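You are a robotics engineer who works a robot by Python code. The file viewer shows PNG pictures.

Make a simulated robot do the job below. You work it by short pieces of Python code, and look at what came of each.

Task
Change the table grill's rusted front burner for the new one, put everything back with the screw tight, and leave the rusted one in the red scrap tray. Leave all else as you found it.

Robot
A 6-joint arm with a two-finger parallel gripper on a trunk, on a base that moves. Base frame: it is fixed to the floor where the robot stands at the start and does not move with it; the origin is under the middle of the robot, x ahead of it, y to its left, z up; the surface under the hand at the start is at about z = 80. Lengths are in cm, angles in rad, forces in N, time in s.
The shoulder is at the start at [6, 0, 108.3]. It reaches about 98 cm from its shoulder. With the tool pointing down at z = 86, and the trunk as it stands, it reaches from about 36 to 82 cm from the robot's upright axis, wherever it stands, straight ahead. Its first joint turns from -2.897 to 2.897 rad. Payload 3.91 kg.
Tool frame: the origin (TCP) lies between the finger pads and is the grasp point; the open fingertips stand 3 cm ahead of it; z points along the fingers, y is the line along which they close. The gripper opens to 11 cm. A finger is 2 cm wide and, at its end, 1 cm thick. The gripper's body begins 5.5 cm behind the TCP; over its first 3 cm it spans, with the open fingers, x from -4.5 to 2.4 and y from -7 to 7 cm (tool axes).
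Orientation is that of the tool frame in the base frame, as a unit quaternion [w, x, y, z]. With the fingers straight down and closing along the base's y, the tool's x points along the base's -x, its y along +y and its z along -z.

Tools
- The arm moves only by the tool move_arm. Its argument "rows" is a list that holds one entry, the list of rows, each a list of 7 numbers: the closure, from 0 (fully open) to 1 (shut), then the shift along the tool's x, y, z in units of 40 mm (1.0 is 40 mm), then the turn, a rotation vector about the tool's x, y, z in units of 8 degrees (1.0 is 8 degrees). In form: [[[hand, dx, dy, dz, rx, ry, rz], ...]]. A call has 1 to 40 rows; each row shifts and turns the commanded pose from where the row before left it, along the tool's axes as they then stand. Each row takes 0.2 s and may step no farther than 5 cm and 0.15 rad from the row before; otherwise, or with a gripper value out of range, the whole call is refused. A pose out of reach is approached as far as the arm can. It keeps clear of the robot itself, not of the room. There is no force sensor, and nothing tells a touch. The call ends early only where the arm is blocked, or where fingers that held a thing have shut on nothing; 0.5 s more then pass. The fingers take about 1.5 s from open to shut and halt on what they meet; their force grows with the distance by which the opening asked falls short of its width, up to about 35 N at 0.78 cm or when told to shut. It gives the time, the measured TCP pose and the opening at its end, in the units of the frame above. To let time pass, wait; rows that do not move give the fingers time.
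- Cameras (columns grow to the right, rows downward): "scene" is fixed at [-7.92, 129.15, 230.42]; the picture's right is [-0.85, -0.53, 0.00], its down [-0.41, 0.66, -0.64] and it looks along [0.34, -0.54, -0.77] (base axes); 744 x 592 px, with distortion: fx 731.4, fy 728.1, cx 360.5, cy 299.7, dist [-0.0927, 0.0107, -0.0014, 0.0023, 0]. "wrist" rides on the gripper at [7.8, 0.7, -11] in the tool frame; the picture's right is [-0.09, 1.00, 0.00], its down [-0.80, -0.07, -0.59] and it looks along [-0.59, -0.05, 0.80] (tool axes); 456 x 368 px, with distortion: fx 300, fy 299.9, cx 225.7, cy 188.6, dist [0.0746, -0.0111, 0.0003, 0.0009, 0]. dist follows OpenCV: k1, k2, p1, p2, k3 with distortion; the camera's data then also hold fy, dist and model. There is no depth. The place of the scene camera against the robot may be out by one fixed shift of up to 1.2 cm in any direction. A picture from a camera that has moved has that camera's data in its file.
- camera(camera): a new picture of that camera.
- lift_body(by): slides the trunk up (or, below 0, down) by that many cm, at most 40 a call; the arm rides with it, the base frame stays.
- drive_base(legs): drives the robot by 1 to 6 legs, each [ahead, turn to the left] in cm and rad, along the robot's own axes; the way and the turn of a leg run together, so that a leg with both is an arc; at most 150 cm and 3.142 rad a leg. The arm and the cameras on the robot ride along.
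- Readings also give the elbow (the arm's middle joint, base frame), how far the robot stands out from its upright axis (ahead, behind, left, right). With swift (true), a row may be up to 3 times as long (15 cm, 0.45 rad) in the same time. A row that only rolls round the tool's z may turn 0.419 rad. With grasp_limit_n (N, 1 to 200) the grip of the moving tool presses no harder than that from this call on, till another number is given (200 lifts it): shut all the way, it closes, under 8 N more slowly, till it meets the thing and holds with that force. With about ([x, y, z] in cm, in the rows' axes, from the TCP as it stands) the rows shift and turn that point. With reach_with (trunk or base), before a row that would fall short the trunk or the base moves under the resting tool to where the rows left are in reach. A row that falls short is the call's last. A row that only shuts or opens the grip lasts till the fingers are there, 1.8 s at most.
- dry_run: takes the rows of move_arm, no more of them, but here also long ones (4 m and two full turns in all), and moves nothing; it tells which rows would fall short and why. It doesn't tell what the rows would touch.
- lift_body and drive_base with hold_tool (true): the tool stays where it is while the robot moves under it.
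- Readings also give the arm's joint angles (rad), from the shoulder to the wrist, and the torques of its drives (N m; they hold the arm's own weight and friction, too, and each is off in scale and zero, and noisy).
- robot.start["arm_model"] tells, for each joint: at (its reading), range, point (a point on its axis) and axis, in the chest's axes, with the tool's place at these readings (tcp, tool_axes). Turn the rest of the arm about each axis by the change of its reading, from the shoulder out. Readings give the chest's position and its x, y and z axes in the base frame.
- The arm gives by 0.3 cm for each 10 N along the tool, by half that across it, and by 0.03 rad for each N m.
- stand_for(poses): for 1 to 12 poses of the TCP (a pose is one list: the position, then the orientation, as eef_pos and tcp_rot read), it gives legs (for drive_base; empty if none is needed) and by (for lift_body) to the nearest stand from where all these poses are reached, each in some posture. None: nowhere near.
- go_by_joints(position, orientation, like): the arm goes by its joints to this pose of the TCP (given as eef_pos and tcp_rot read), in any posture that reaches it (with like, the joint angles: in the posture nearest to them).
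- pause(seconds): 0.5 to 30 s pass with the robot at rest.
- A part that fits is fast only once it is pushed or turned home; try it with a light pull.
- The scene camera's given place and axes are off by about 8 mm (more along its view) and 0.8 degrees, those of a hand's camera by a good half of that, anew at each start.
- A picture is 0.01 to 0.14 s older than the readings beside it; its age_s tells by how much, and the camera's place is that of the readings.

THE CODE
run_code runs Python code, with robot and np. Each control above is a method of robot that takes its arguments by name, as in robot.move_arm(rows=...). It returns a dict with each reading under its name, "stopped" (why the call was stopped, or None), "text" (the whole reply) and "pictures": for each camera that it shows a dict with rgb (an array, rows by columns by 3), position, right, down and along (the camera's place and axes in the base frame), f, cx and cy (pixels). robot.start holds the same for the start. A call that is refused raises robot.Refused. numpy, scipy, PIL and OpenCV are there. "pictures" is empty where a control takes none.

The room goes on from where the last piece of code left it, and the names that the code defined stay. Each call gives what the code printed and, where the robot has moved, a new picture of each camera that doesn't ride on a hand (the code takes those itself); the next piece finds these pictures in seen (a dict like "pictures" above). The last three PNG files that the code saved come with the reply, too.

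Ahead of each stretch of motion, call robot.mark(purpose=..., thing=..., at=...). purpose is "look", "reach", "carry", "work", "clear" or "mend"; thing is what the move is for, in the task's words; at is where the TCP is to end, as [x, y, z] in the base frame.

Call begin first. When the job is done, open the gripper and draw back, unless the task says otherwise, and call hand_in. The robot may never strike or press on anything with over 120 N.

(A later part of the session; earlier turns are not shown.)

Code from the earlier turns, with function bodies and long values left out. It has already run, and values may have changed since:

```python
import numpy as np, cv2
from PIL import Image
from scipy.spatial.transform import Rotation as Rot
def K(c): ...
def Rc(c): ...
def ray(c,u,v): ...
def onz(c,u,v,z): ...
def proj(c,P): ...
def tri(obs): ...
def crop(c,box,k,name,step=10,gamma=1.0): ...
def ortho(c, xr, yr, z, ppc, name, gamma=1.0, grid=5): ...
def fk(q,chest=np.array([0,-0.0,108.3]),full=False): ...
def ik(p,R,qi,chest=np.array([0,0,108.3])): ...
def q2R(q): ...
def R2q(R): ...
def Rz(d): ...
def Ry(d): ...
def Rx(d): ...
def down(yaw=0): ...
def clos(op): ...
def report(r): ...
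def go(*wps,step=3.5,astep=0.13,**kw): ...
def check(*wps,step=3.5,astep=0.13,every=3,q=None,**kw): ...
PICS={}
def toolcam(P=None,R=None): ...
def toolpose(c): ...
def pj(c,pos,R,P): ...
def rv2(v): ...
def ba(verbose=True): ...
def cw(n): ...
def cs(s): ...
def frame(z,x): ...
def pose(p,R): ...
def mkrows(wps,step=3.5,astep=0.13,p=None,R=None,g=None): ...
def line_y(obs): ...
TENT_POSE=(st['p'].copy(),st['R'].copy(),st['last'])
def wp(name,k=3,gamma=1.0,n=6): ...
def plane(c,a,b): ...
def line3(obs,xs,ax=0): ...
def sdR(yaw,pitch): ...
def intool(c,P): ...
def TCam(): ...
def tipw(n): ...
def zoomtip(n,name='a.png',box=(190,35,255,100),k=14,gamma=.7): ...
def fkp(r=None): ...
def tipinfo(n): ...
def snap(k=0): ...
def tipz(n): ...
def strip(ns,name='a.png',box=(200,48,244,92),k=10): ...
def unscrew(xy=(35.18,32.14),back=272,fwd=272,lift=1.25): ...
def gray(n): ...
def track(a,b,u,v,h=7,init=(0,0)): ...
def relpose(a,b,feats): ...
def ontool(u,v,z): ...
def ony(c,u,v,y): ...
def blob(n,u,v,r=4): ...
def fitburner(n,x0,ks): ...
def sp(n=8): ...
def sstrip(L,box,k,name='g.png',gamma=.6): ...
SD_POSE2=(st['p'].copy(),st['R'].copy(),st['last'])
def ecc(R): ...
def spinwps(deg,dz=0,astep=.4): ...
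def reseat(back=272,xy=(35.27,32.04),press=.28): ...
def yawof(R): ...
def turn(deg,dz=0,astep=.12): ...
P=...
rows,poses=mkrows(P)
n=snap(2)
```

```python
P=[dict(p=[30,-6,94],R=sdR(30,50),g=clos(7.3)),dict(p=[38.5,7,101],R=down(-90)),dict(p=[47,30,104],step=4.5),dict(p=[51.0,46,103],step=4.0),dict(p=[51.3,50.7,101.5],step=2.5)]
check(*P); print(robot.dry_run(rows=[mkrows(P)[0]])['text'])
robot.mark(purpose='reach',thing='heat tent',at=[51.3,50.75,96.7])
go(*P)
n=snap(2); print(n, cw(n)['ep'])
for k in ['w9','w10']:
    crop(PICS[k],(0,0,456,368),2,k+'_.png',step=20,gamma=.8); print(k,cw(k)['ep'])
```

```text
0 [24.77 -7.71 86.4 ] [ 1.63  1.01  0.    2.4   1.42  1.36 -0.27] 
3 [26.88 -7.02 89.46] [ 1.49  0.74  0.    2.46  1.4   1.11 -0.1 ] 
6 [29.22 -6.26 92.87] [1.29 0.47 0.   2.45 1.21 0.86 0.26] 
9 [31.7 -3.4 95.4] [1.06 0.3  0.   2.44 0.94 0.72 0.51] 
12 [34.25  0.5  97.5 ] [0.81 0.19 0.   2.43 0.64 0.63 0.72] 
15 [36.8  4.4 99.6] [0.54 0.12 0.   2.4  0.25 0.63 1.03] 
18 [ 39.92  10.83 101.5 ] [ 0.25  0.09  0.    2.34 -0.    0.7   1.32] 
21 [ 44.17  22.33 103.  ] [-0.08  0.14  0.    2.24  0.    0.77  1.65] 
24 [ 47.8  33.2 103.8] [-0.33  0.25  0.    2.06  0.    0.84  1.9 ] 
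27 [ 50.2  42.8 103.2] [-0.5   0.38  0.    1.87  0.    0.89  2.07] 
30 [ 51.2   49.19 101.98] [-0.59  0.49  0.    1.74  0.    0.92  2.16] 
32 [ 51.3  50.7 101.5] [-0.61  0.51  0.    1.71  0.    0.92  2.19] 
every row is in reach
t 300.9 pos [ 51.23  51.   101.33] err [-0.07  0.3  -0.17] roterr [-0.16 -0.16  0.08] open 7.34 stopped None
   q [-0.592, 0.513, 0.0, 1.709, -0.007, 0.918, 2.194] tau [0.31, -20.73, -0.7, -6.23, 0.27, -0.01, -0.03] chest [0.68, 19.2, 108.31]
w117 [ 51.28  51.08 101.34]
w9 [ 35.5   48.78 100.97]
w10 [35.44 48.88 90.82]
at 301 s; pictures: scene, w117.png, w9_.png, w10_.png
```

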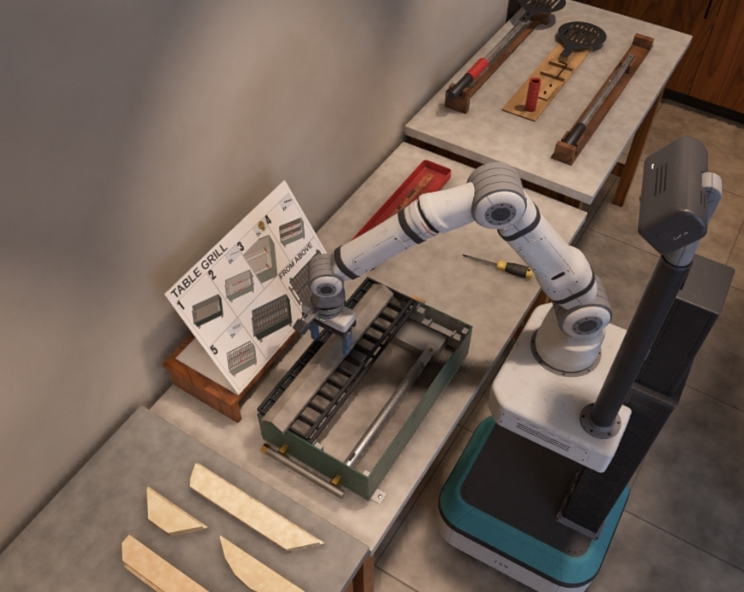

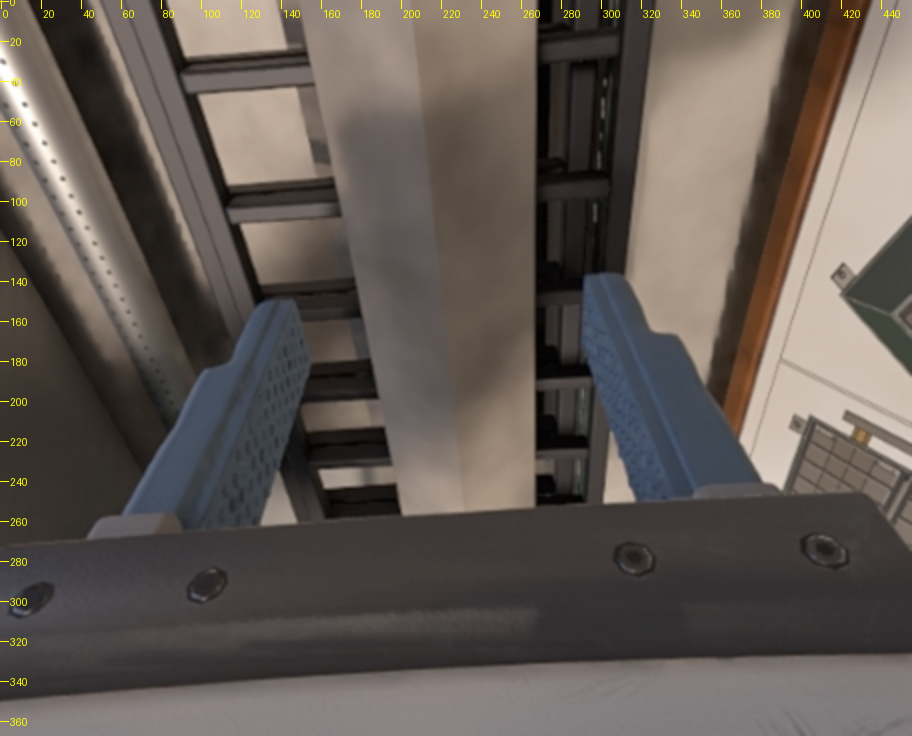

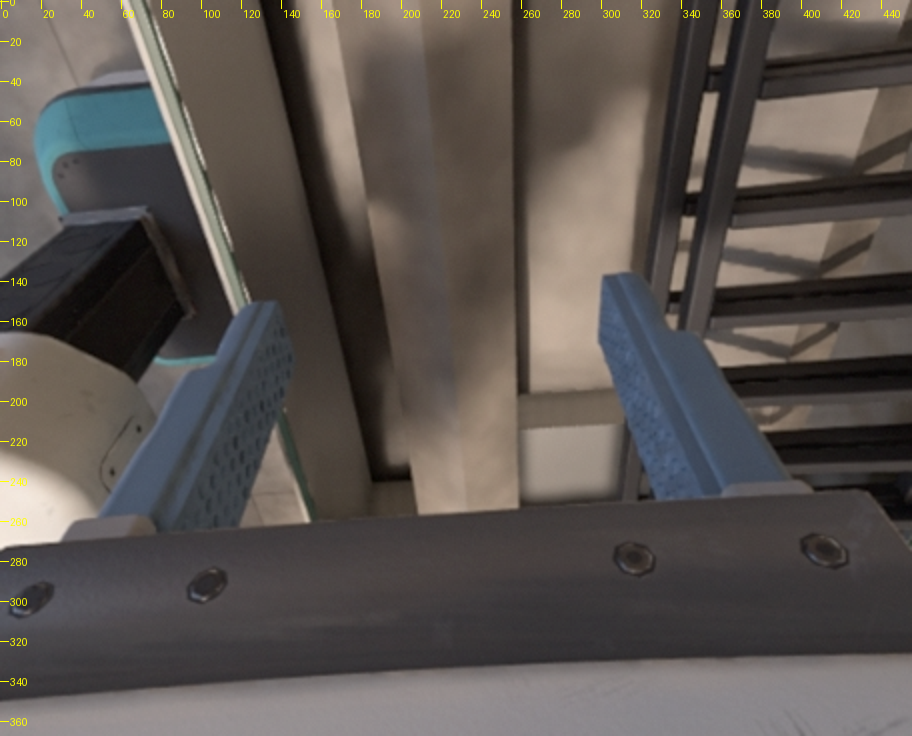

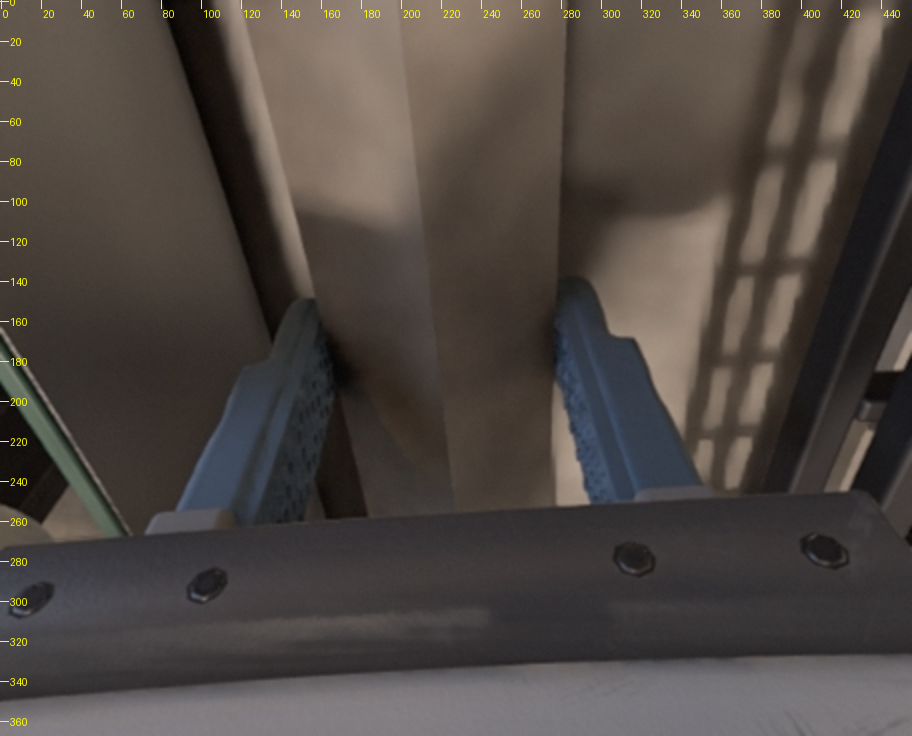

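```python
r=go(dict(p=[51.3,50.6,96.85],step=2.0))
if abs(r['eef_pos'][2]-96.7)<0.25 and abs(r['eef_pos'][1]-50.83)<0.35:
    r=go(dict(g=1.0),grasp_limit_n=28)
n=snap(2); print(n, cw(n)['ep'], cw('w12')['ep']); TG=n
```

```text
t 302.3 pos [51.14 50.92 96.46] err [-0.16  0.32 -0.39] roterr [-0.08 -0.24  0.08] open 7.34 stopped None
   q [-0.59, 0.578, 0.0, 1.751, -0.007, 0.812, 2.192] tau [0.89, -20.47, -0.48, -6.12, 0.18, 0.03, -0.02] chest [0.67, 19.2, 108.31]
t 303.6 pos [51.16 50.91 96.41] err [-0.14  0.31 -0.44] roterr [-0.08 -0.41  0.16] open 5.6 stopped None
   q [-0.59, 0.578, 0.0, 1.751, -0.007, 0.81, 2.194] tau [0.73, -20.29, -0.66, -6.15, 0.23, 0.16, -0.02] chest [0.67, 19.19, 108.31]
w118 [51.2  50.97 96.47] [51.29 50.86 96.74]
at 304 s; pictures: scene, w118.png
```

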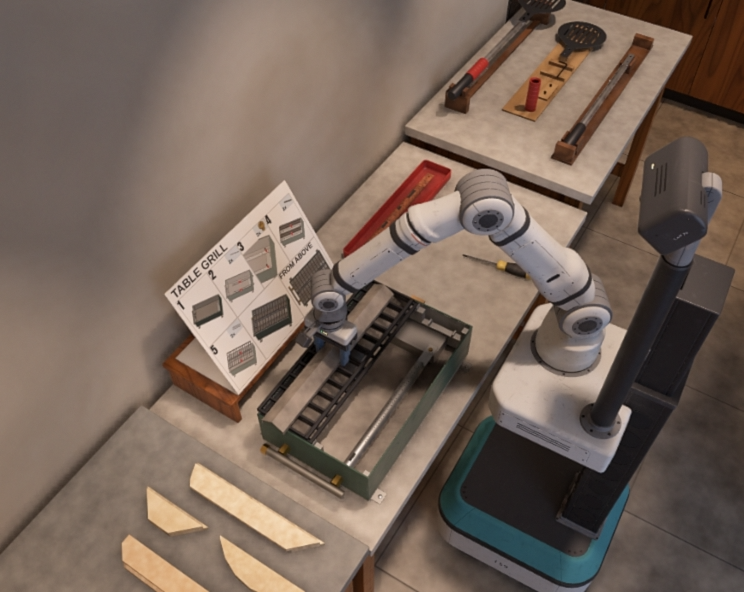

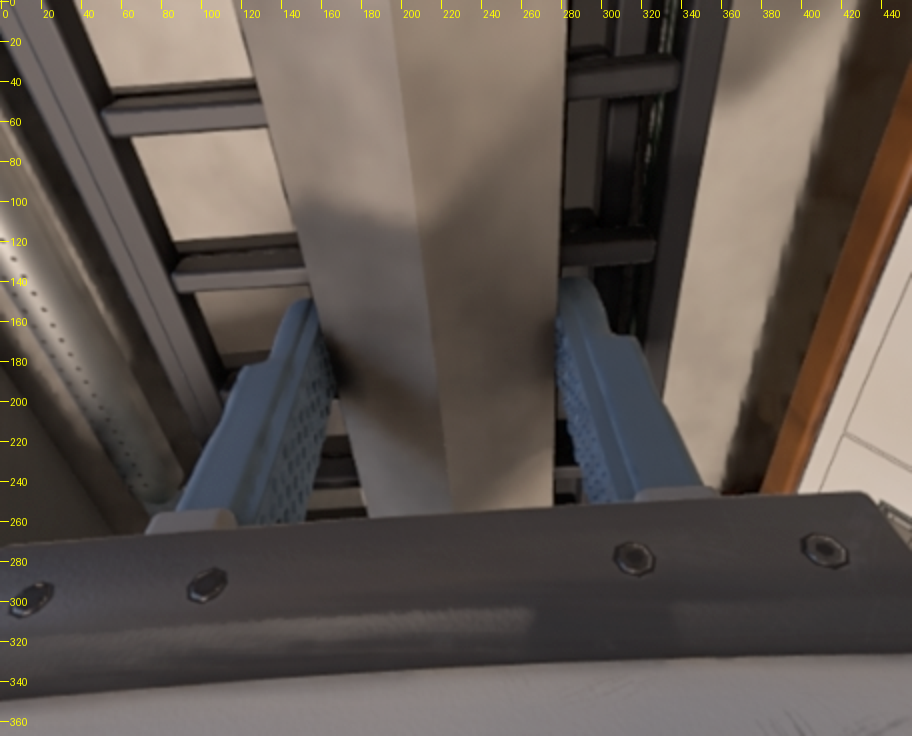

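```python
robot.mark(purpose='carry',thing='heat tent',at=[35.45,49.0,90.55])
r=go(dict(p=[51.2,50.6,99.2],step=2.0),dict(p=[46,50,99.6],step=3.0),dict(p=[36.5,49,99.0],step=3.0),dict(p=[35.42,48.92,96.6],step=2.0))
n=snap(2); print(n, cw(n)['ep'], cw('w11')['ep'])
crop(PICS['w11'],(0,0,456,368),2,'b.png',step=20,gamma=.8)
s=sp(); crop(s,(250,270,490,510),4,'a.png',step=20,gamma=.8)
```

```text
t 306.5 pos [35.26 49.14 96.27] err [-0.16  0.22 -0.33] roterr [-0.24 -0.24  0.16] open 5.6 stopped None
   q [-0.78, 0.335, 0.0, 2.189, -0.01, 0.616, 2.386] tau [0.69, -17.02, -0.47, -5.73, 0.12, -0.06, -0.01] chest [0.67, 19.2, 108.3]
w119 [35.35 49.13 96.35] [35.44 48.7  98.77]
at 306 s; pictures: scene, w119.png, b.png, a.png
```

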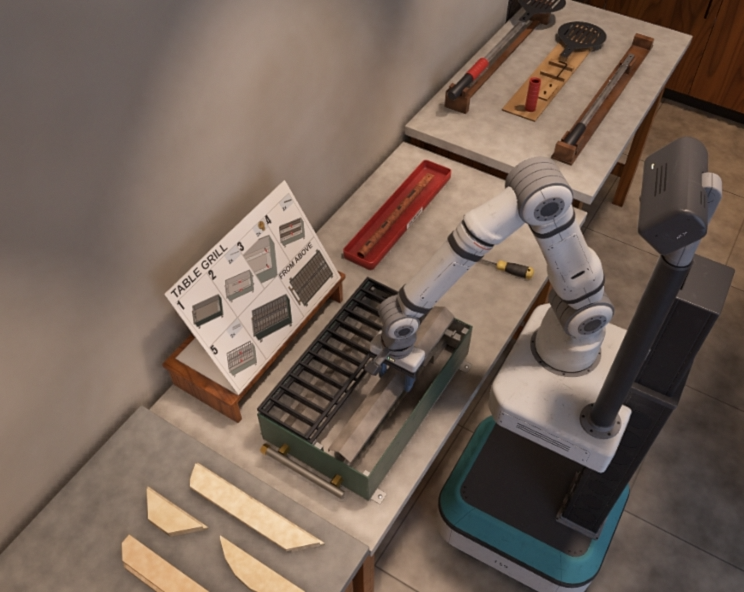

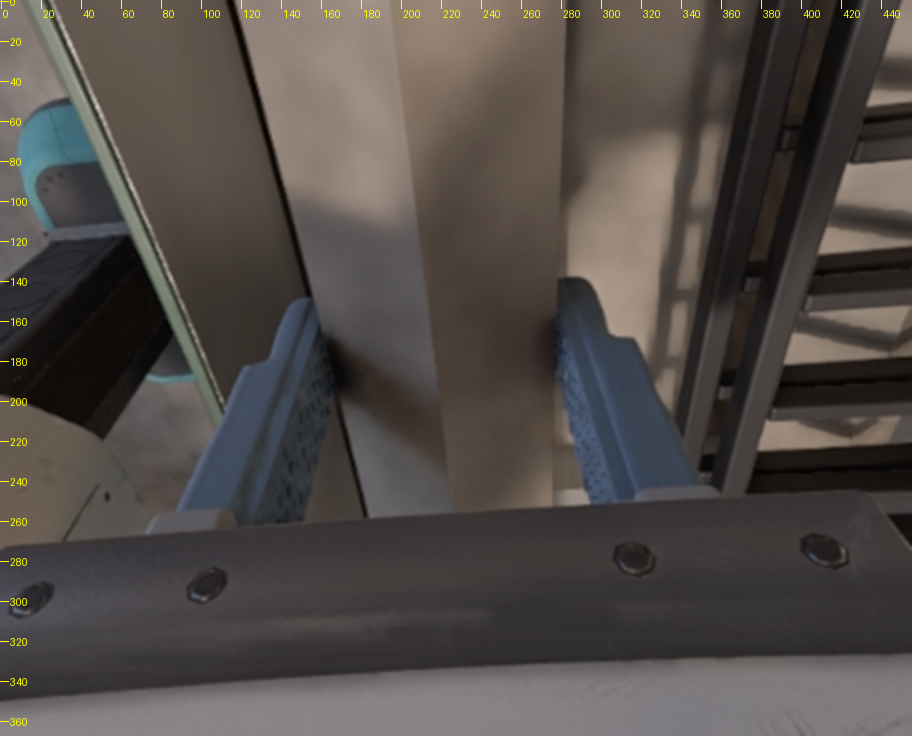

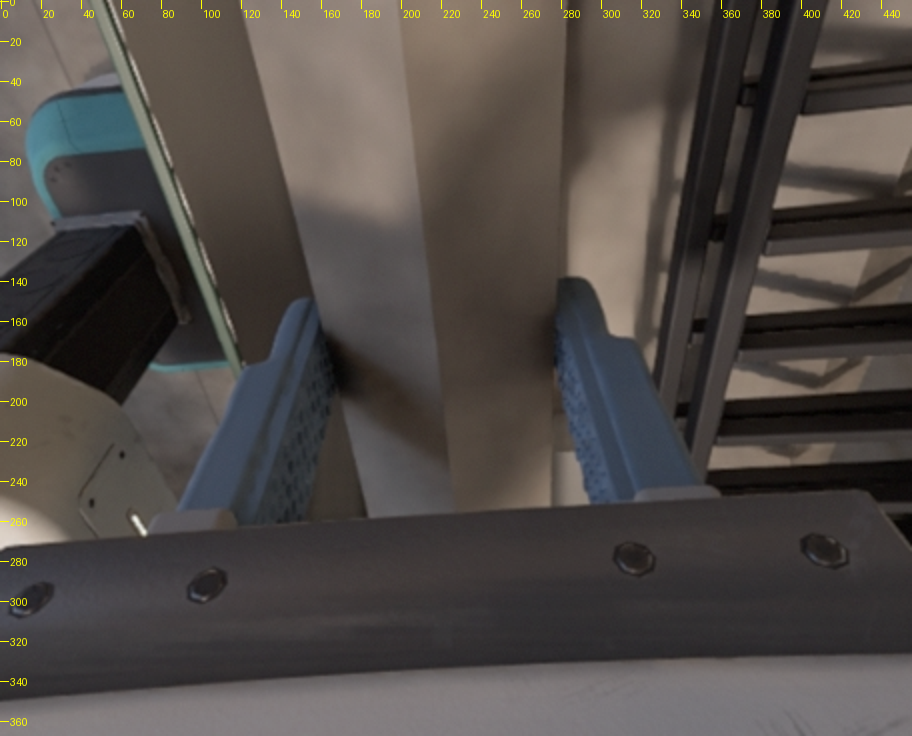

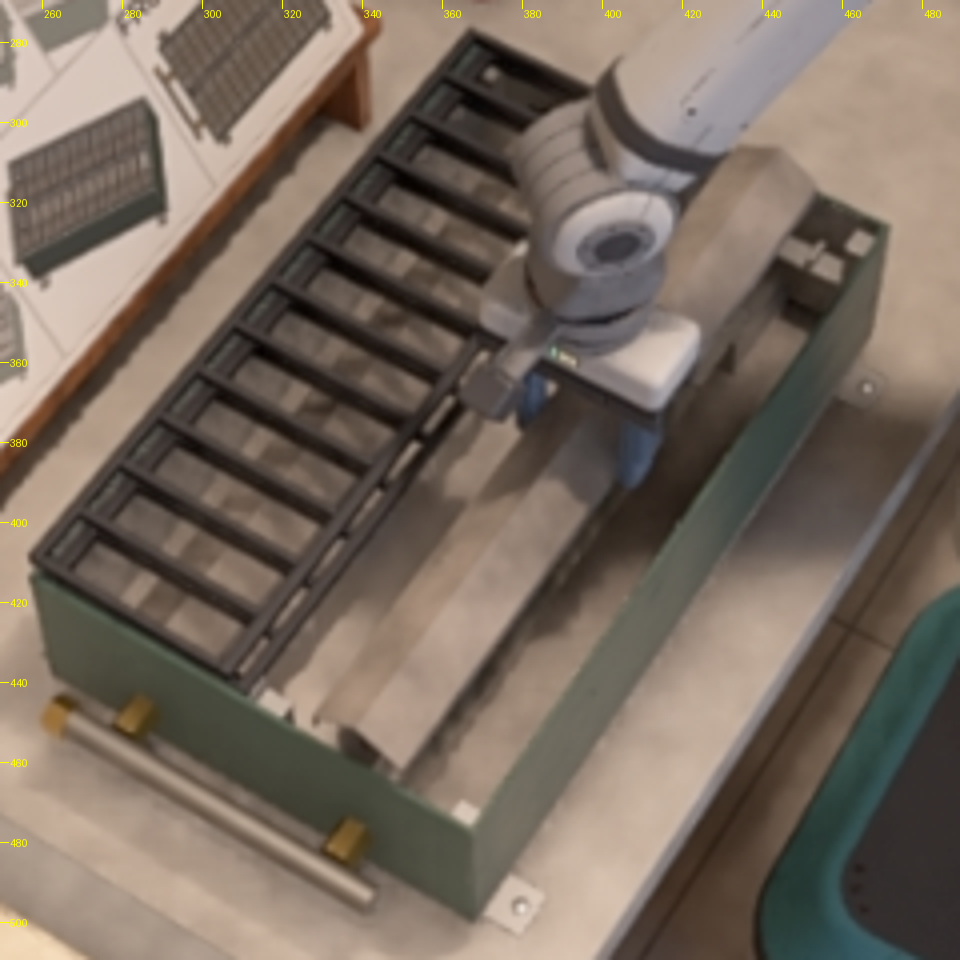

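```python
r=go(dict(p=[35.53,48.8,94.5],step=1.5),dict(p=[35.53,48.8,90.75],step=1.2))
n=snap(2); print(n, cw(n)['ep'], cw('w10')['ep'])
print(TENT_POSE[2]['joint torques'] if len(TENT_POSE)>2 else None)
s=sp(); crop(s,(250,270,490,510),4,'a.png',step=20,gamma=.8)
```

```text
t 308.5 pos [35.52 49.08 90.77] err [-0.01  0.28  0.02] roterr [-0.16 -0.16 -0.  ] open 5.6 stopped None
   q [-0.775, 0.461, 0.0, 2.208, -0.009, 0.475, 2.381] tau [0.96, -17.22, -0.51, -3.75, 0.16, -0.24, -0.1] chest [0.66, 19.19, 108.32]
w120 [35.51 49.1  90.76] [35.44 48.88 90.82]
[0.63, -16.32, -0.25, -3.76, 0.09, 0.11, 0.07]
at 308 s; pictures: scene, w120.png, a.png
```

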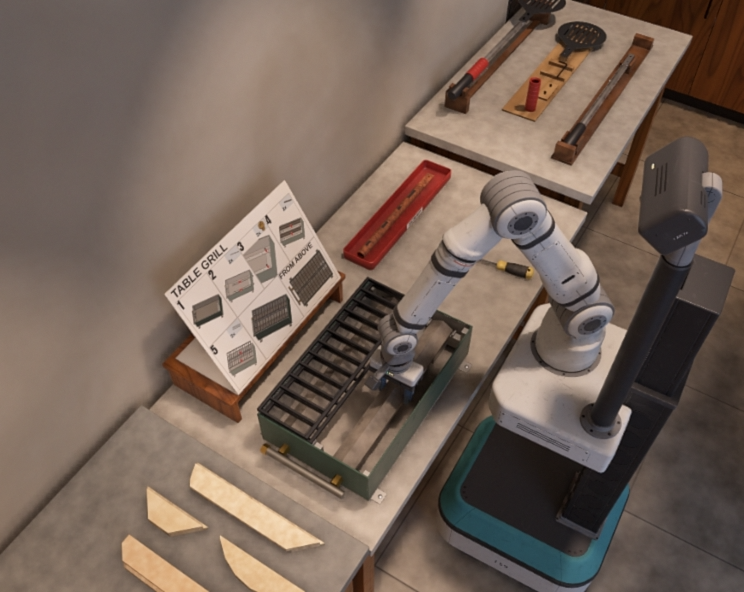

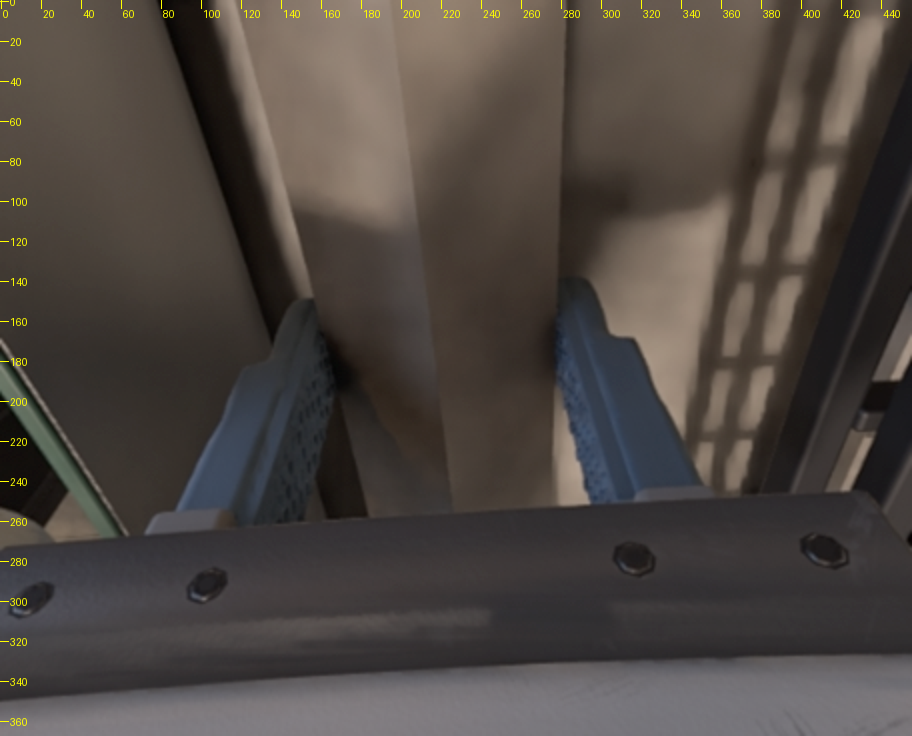

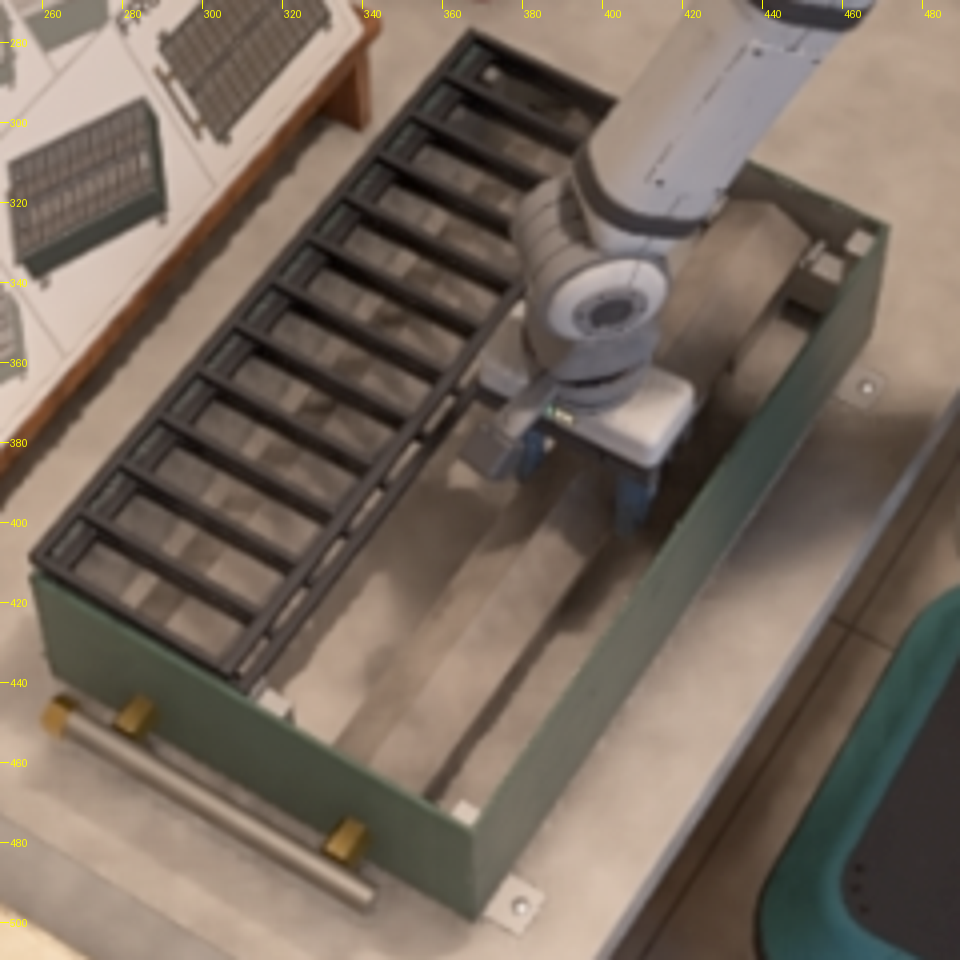

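```python
r=go(dict(p=[35.5,48.76,90.5]))
n=snap(0); print(n, cw(n)['ep'], cw('w10')['ep'])
for k in ['w7','w8','w5']:
    crop(PICS[k],(0,0,456,368),2,k+'_.png',step=20,gamma=.8); print(k,cw(k)['ep'],np.degrees(Rot.from_matrix(cw(k)['eR']@down(0).T).as_rotvec()))
```

```text
t 309.1 pos [35.52 49.1  90.67] err [0.02 0.34 0.17] roterr [-0.16  0.   -0.08] open 5.58 stopped None
   q [-0.775, 0.463, 0.0, 2.206, -0.005, 0.473, 2.379] tau [0.25, -12.58, -0.57, -1.66, 0.32, 0.24, -0.21] chest [0.66, 19.17, 108.32]
w121 [35.52 49.13 90.65] [35.44 48.88 90.82]
w7 [50.74 48.85 95.75] [ 0.16 -0.56  0.02]
w8 [ 50.69  48.87 100.13] [-0.09 -0.13 -0.04]
w5 [35.53 48.97 94.5 ] [ 0.03  0.16 -0.05]
at 309 s; pictures: scene, w7_.png, w8_.png, w5_.png
```

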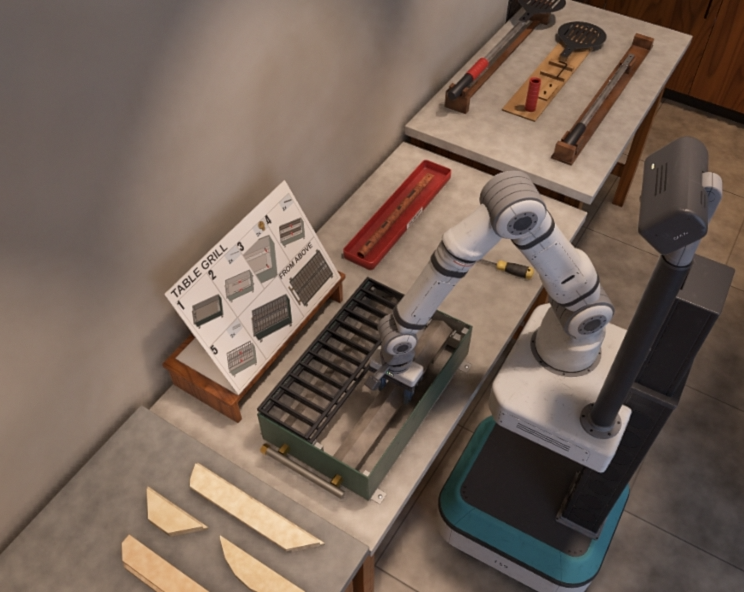

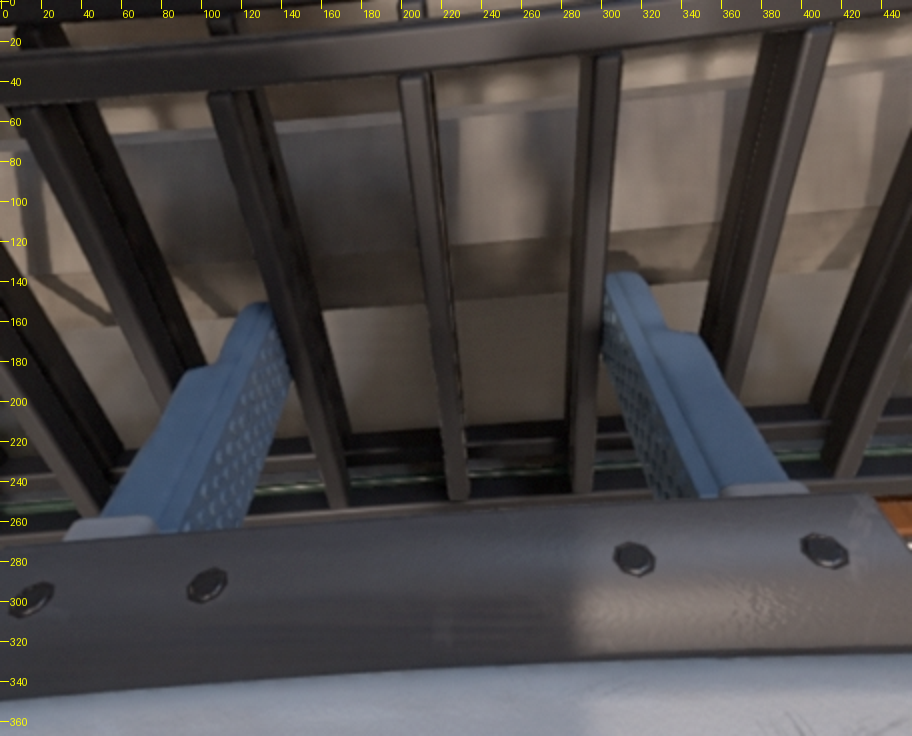

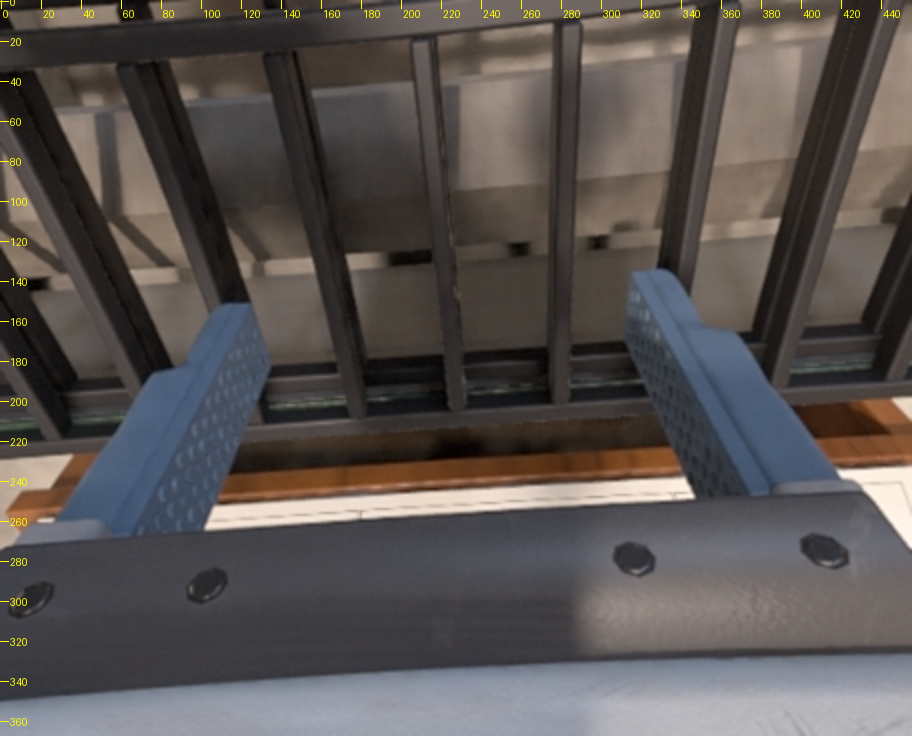

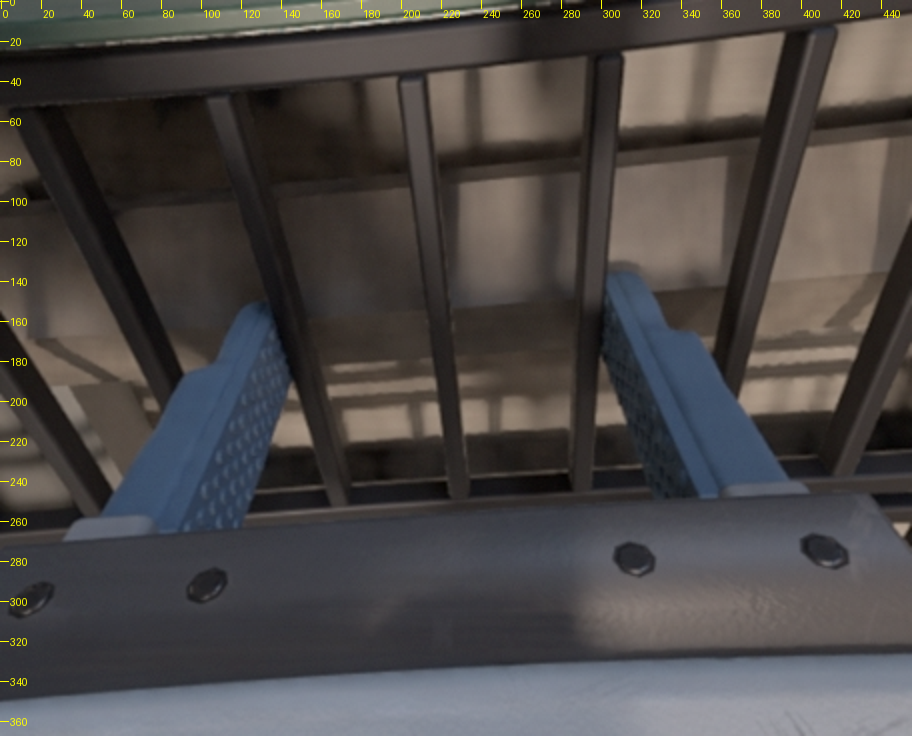

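```python
robot.mark(purpose='clear',thing='heat tent',at=[35.5,48.8,101])
go(dict(g=clos(7.6)))
r=go(dict(p=[35.5,48.8,101],step=3.0))
n=snap(2); print(n, cw(n)['ep'], cw('w9')['ep'])
a=ortho(cw(n),(28,44),(22,58),88.2,20,None,gamma=.7); b=ortho(cw('w9'),(28,44),(22,58),88.2,20,None,gamma=.7)
Image.fromarray(np.vstack([np.array(a),np.array(b)])).save('b.png')
s=sp(); crop(s,(250,270,490,510),4,'a.png',step=20,gamma=.8)
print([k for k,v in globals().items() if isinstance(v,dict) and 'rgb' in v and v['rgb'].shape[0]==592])
```

```text
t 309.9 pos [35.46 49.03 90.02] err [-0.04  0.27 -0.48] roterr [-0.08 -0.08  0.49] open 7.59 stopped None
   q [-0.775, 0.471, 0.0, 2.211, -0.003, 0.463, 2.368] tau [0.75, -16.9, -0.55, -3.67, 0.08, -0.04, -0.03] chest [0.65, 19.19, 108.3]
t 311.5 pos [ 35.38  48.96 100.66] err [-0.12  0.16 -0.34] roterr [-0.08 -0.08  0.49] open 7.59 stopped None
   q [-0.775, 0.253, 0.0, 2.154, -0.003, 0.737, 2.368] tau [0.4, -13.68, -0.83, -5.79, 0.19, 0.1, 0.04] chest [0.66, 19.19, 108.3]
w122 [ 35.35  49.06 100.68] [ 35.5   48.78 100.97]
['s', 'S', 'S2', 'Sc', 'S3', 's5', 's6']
at 311 s; pictures: scene, w122.png, b.png, a.png
```

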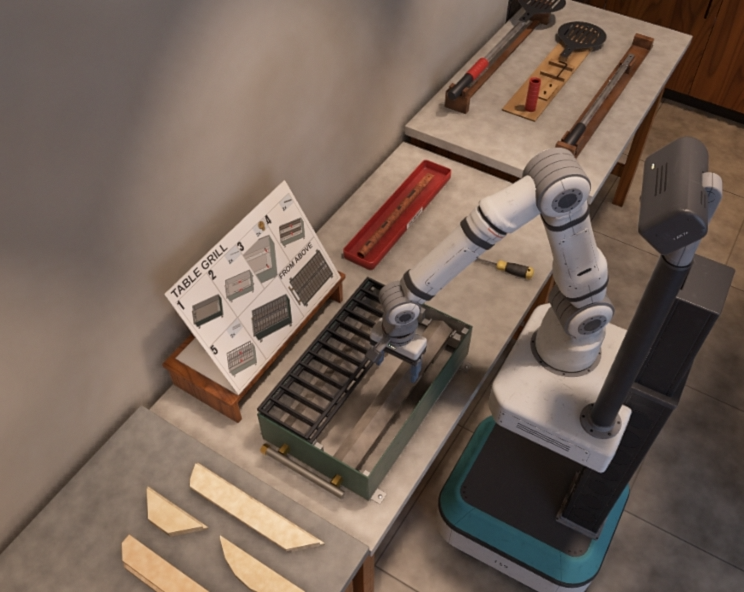

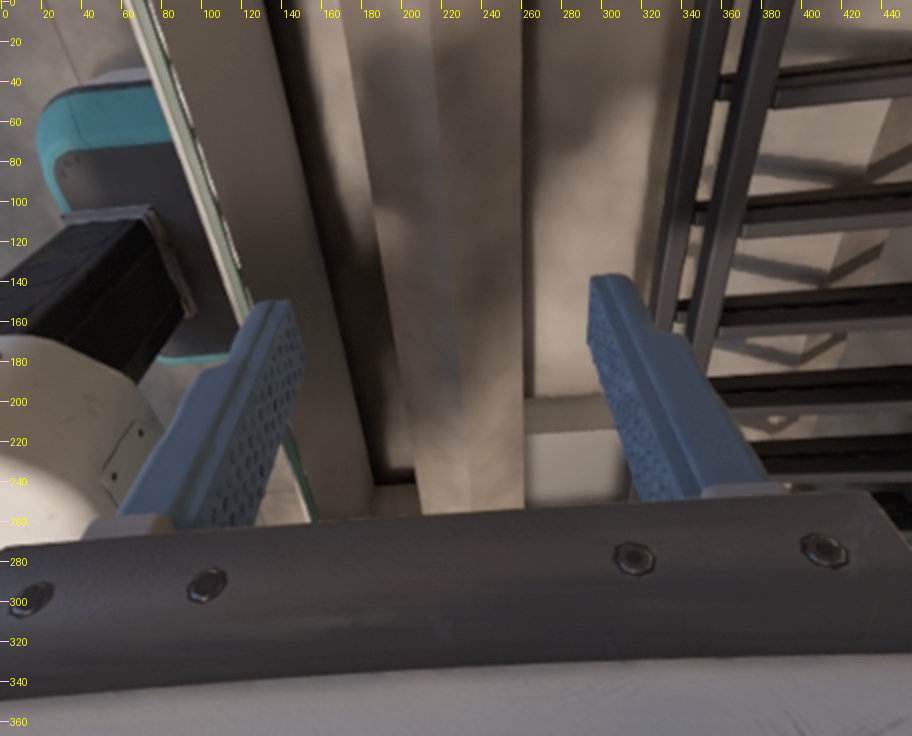

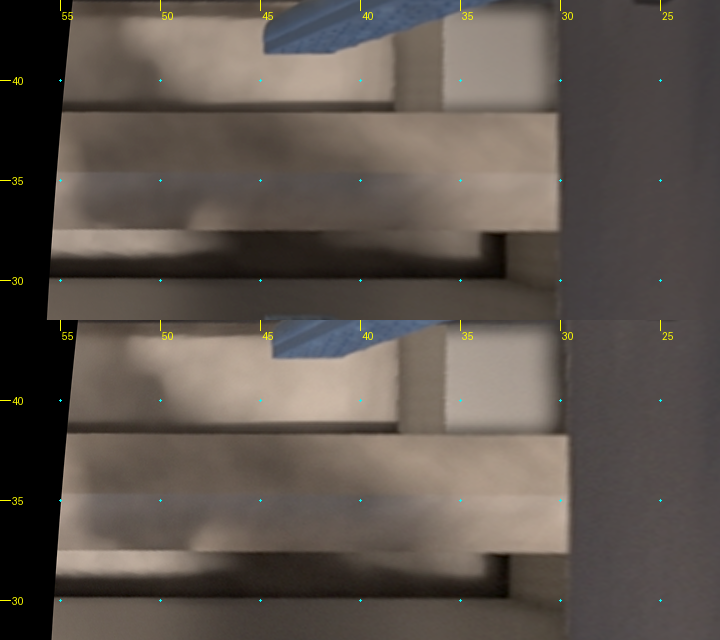

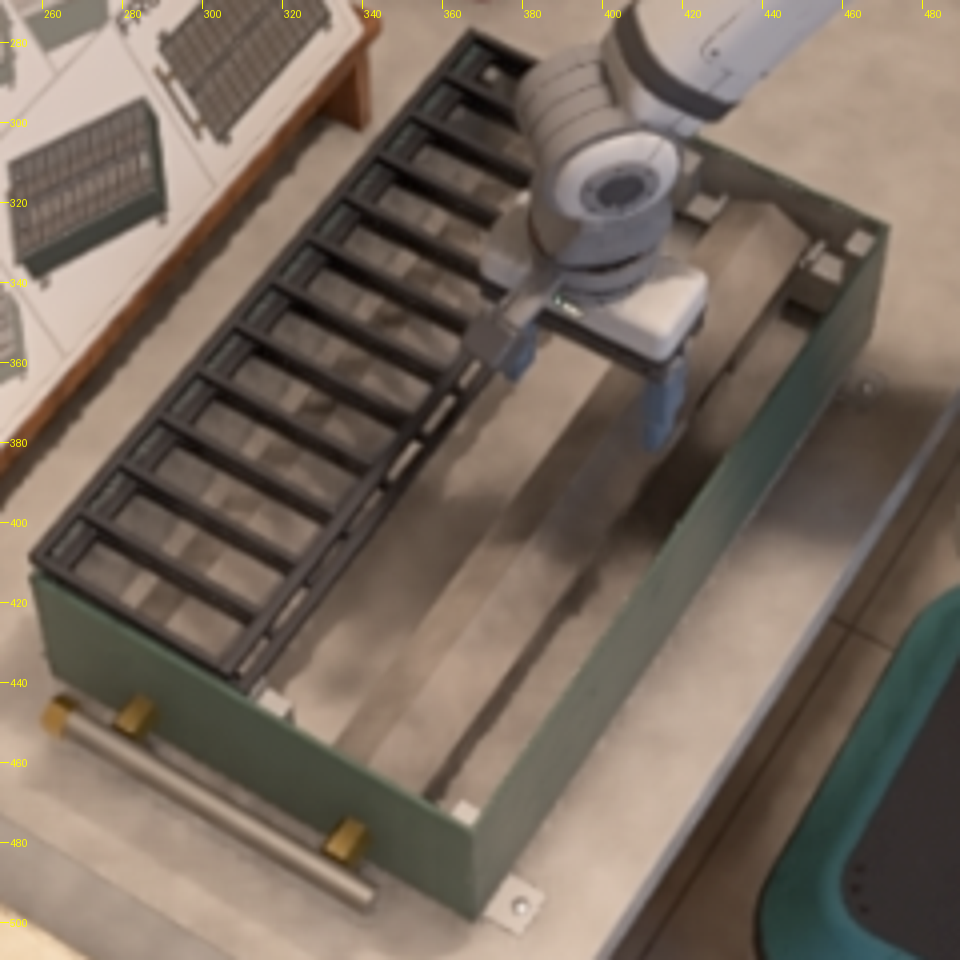

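```python
robot.mark(purpose='reach',thing='front grate',at=[50.7,48.87,95.8])
r=go(dict(p=[49.5,48.88,101],R=down(-6),g=clos(9.5),astep=0.148),dict(p=[50.65,48.88,99.5],R=Ry(-1.0)@down(0)))
n=snap(2); print(n, cw(n)['ep'], cw('w8')['ep']); GA=n
for k in ['w4','w6']:
    crop(PICS[k],(0,0,456,368),2,k+'_.png',step=20,gamma=.8); print(k,cw(k)['ep'],np.degrees(Rot.from_matrix(cw(k)['eR']@down(0).T).as_rotvec()))
```

```text
t 314.5 pos [50.56 49.24 99.19] err [-0.09  0.36 -0.31] roterr [-0.23 -0.03  0.23] open 9.48 stopped None
   q [-0.576, 0.503, 0.0, 1.792, -0.019, 0.833, 0.614] tau [0.62, -19.2, -0.49, -5.95, 0.06, -0.02, 0.0] chest [0.67, 19.2, 108.31]
w123 [50.6  49.33 99.23] [ 50.69  48.87 100.13]
w4 [35.4  48.94 97.2 ] [-0.24 -0.16 -0.13]
w6 [35.46 48.96 97.47] [ 0.12  0.19 -0.08]
at 314 s; pictures: scene, w123.png, w4_.png, w6_.png
```

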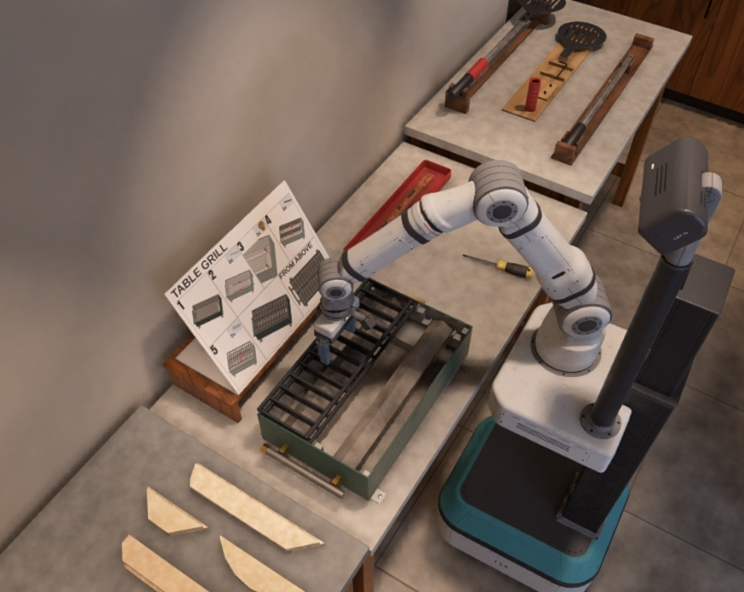

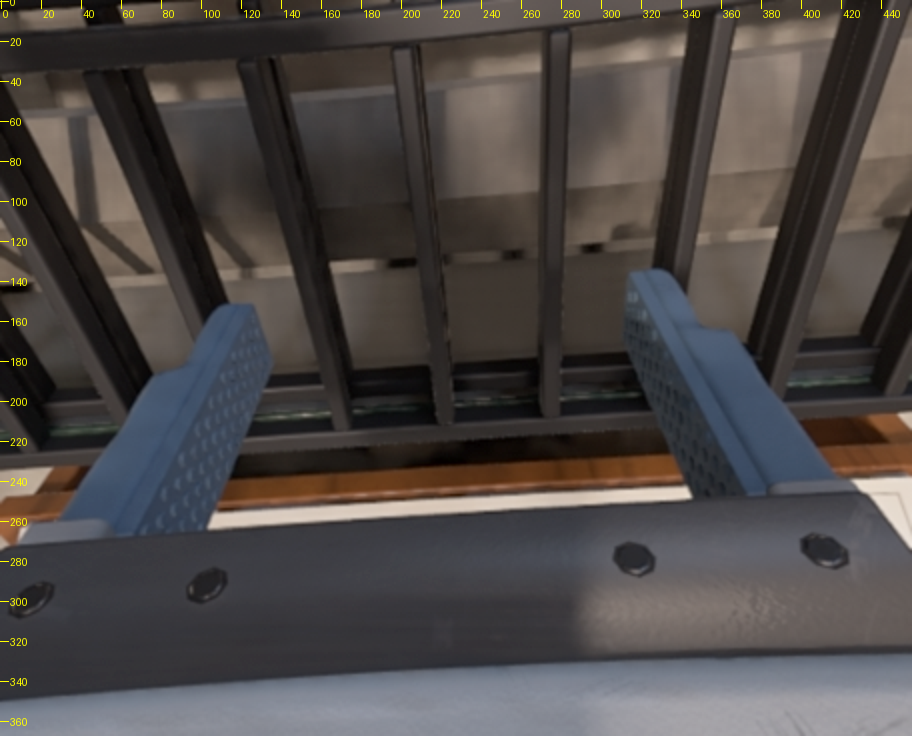

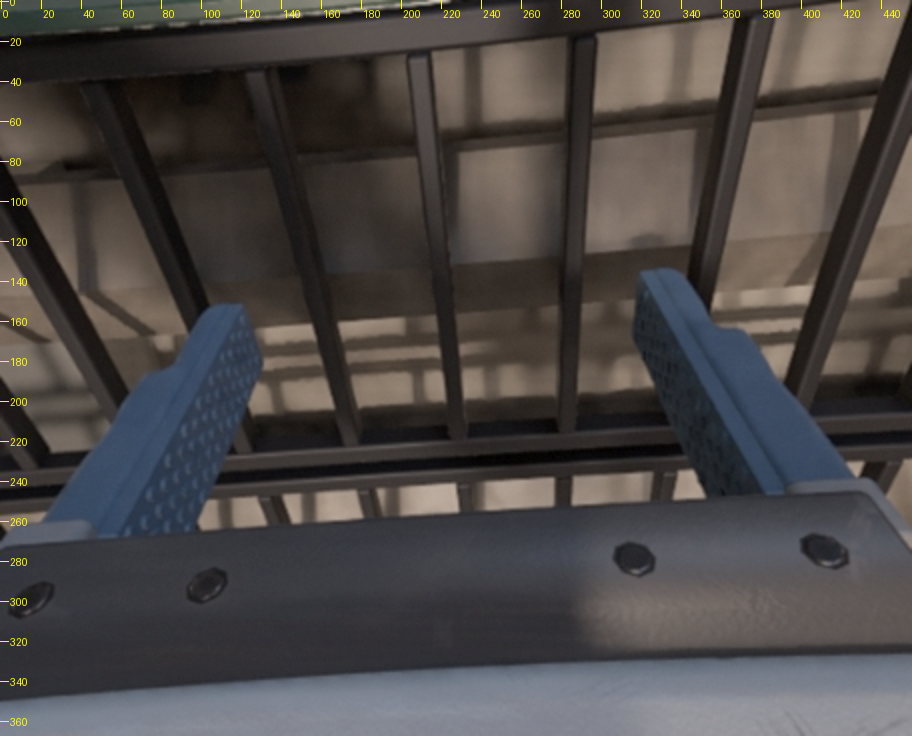

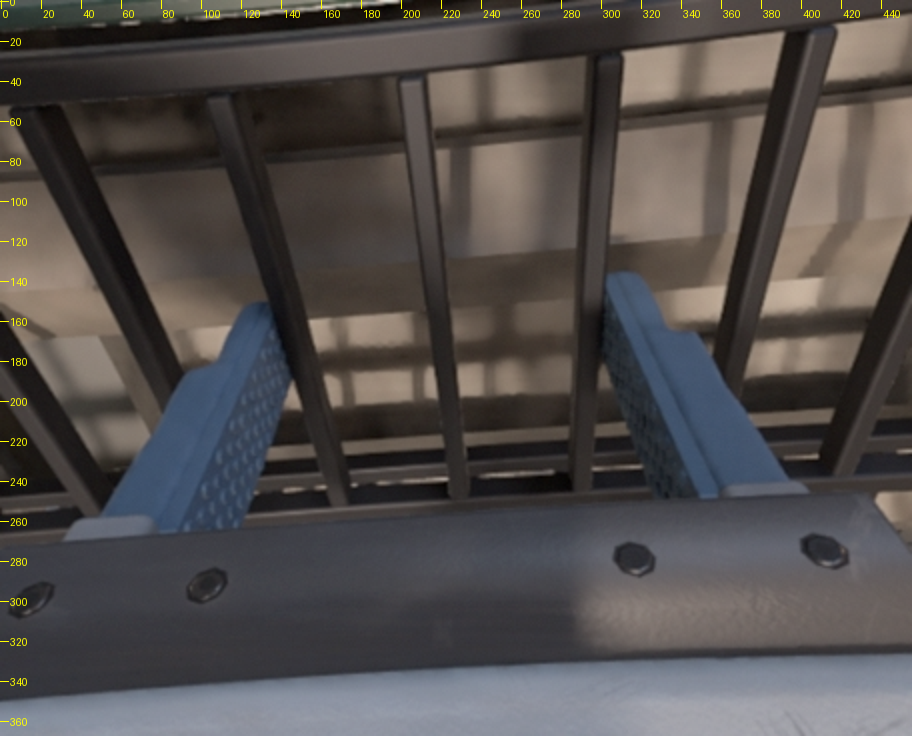

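```python
A=np.array([(93,83),(258,70),(419,54),(586,37),(761,17),(351,446),(457,439),(567,431)])/2-.25
B=np.array([(95,72),(248,61),(403,46),(560,30),(724,11),(341,430),(444,424),(550,416)])/2-.25
c4=cw('w4'); cb=cw(GA)
X=np.array([onz(c4,u,v,92.65) for u,v in A]); print(X)
from scipy.optimize import least_squares
p5=cw('w5')['ep']
def f(x): return (np.array([proj(cb,x[:3]+Ry(x[3])@Rz(x[4])@(P_-p5)) for P_ in X])[:,:2]-B).ravel()
s_=least_squares(f,[50.7,48.9,95.7,0,0]); print(s_.x,s_.fun)
print(np.sqrt(np.diag(np.linalg.inv(s_.jac.T@s_.jac)))*.5)
```

```text
[[29.54 41.59 92.65]
 [29.53 45.35 92.65]
 [29.51 49.01 92.65]
 [29.55 52.71 92.65]
 [29.59 56.39 92.65]
 [41.27 45.18 92.65]
 [41.29 48.88 92.65]
 [41.26 52.65 92.65]]
[  73222.14  -15655.56 -199249.28      66.4       -2.47] [ 162.8    57.13   86.3    62.63    8.8    70.13  -69.7    78.13 -151.7
   87.63   39.8  -121.87  -11.7  -118.87  -64.7  -114.87  162.81   57.12
   86.31   62.62    8.81   70.12  -69.69   78.12 -151.69   87.62   39.81
 -121.88  -11.69 -118.88  -64.69 -114.88  162.81   57.12   86.31   62.62
    8.81   70.12  -69.69   78.12 -151.69   87.62   39.81 -121.88  -11.69
 -118.88  -64.69 -114.88  162.82   57.12   86.32   62.62    8.82   70.12
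  -69.68   78.12 -151.68   87.62   39.82 -121.88  -11.68 -118.88  -64.68
 -114.88  162.82   57.12   86.32   62.62    8.82   70.12  -69.68   78.12
 -151.68   87.62   39.82 -121.88  -11.68 -118.88  -64.68 -114.88  162.81
   57.13   86.31   62.63    8.81   70.13  -69.69   78.13 -151.69   87.63
   39.81 -121.87  -11.69 -118.87  -64.69 -114.87  162.81   57.13   86.31
   62.63    8.81   70.13  -69.69   78.13 -151.69   87.63   39.81 -121.87
  -11.69 -118.87  -64.69 -114.87  162.82   57.13   86.32   62.63    8.82
   70.13  -69.68   78.13 -151.68   87.63   39.82 -121.87  -11.68 -118.87
  -64.68 -114.87]
[ 676851.56  145269.02 1843948.67     399.86     422.72]
at 314 s; pictures: none, as the robot has not moved
```

```python
def f(x): return (np.array([np.ravel(proj(cb,x[:3]+Ry(x[3])@Rz(x[4])@(P_-p5)))[:2] for P_ in X])-B).ravel()
s_=least_squares(f,[50.7,48.9,95.7,0,0]); print(s_.x,s_.fun)
print(np.sqrt(np.diag(np.linalg.inv(s_.jac.T@s_.jac)))*.5)
```

```text
[50.71 48.91 95.64 -2.    0.28] [-0.68  0.19  0.96 -0.34 -0.35 -0.24 -0.12 -0.   -0.15  0.4   0.15  0.19
  0.08 -0.17  0.34 -0.06]
[0.01 0.01 0.02 0.22 0.08]
at 314 s; pictures: none, as the robot has not moved
```

```python
r=go(dict(p=[50.76,48.6,95.85],R=Ry(-1.9)@down(0),step=1.5))
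print(fkp())
if abs(r['eef_pos'][2]-95.64)<0.25 and abs(r['eef_pos'][1]-48.88)<0.3:
    r=go(dict(g=1.0),grasp_limit_n=200)
n=snap(2); print(n, cw(n)['ep']); GG=n
```

```text
t 316.0 pos [50.75 48.89 95.35] err [-0.01  0.29 -0.5 ] roterr [ 0.11 -0.05  0.12] open 9.48 stopped None
   q [-0.569, 0.553, 0.0, 1.834, -0.023, 0.724, 0.613] tau [0.28, -19.83, -0.6, -5.53, 0.13, -0.04, 0.06] chest [0.67, 19.19, 108.31]
(array([50.62, 48.86, 95.52]), array([[-1.  , -0.  ,  0.03],
       [-0.  ,  1.  ,  0.  ],
       [-0.03,  0.  , -1.  ]]))
w124 [50.68 48.92 95.47]
at 316 s; pictures: scene, w124.png
```

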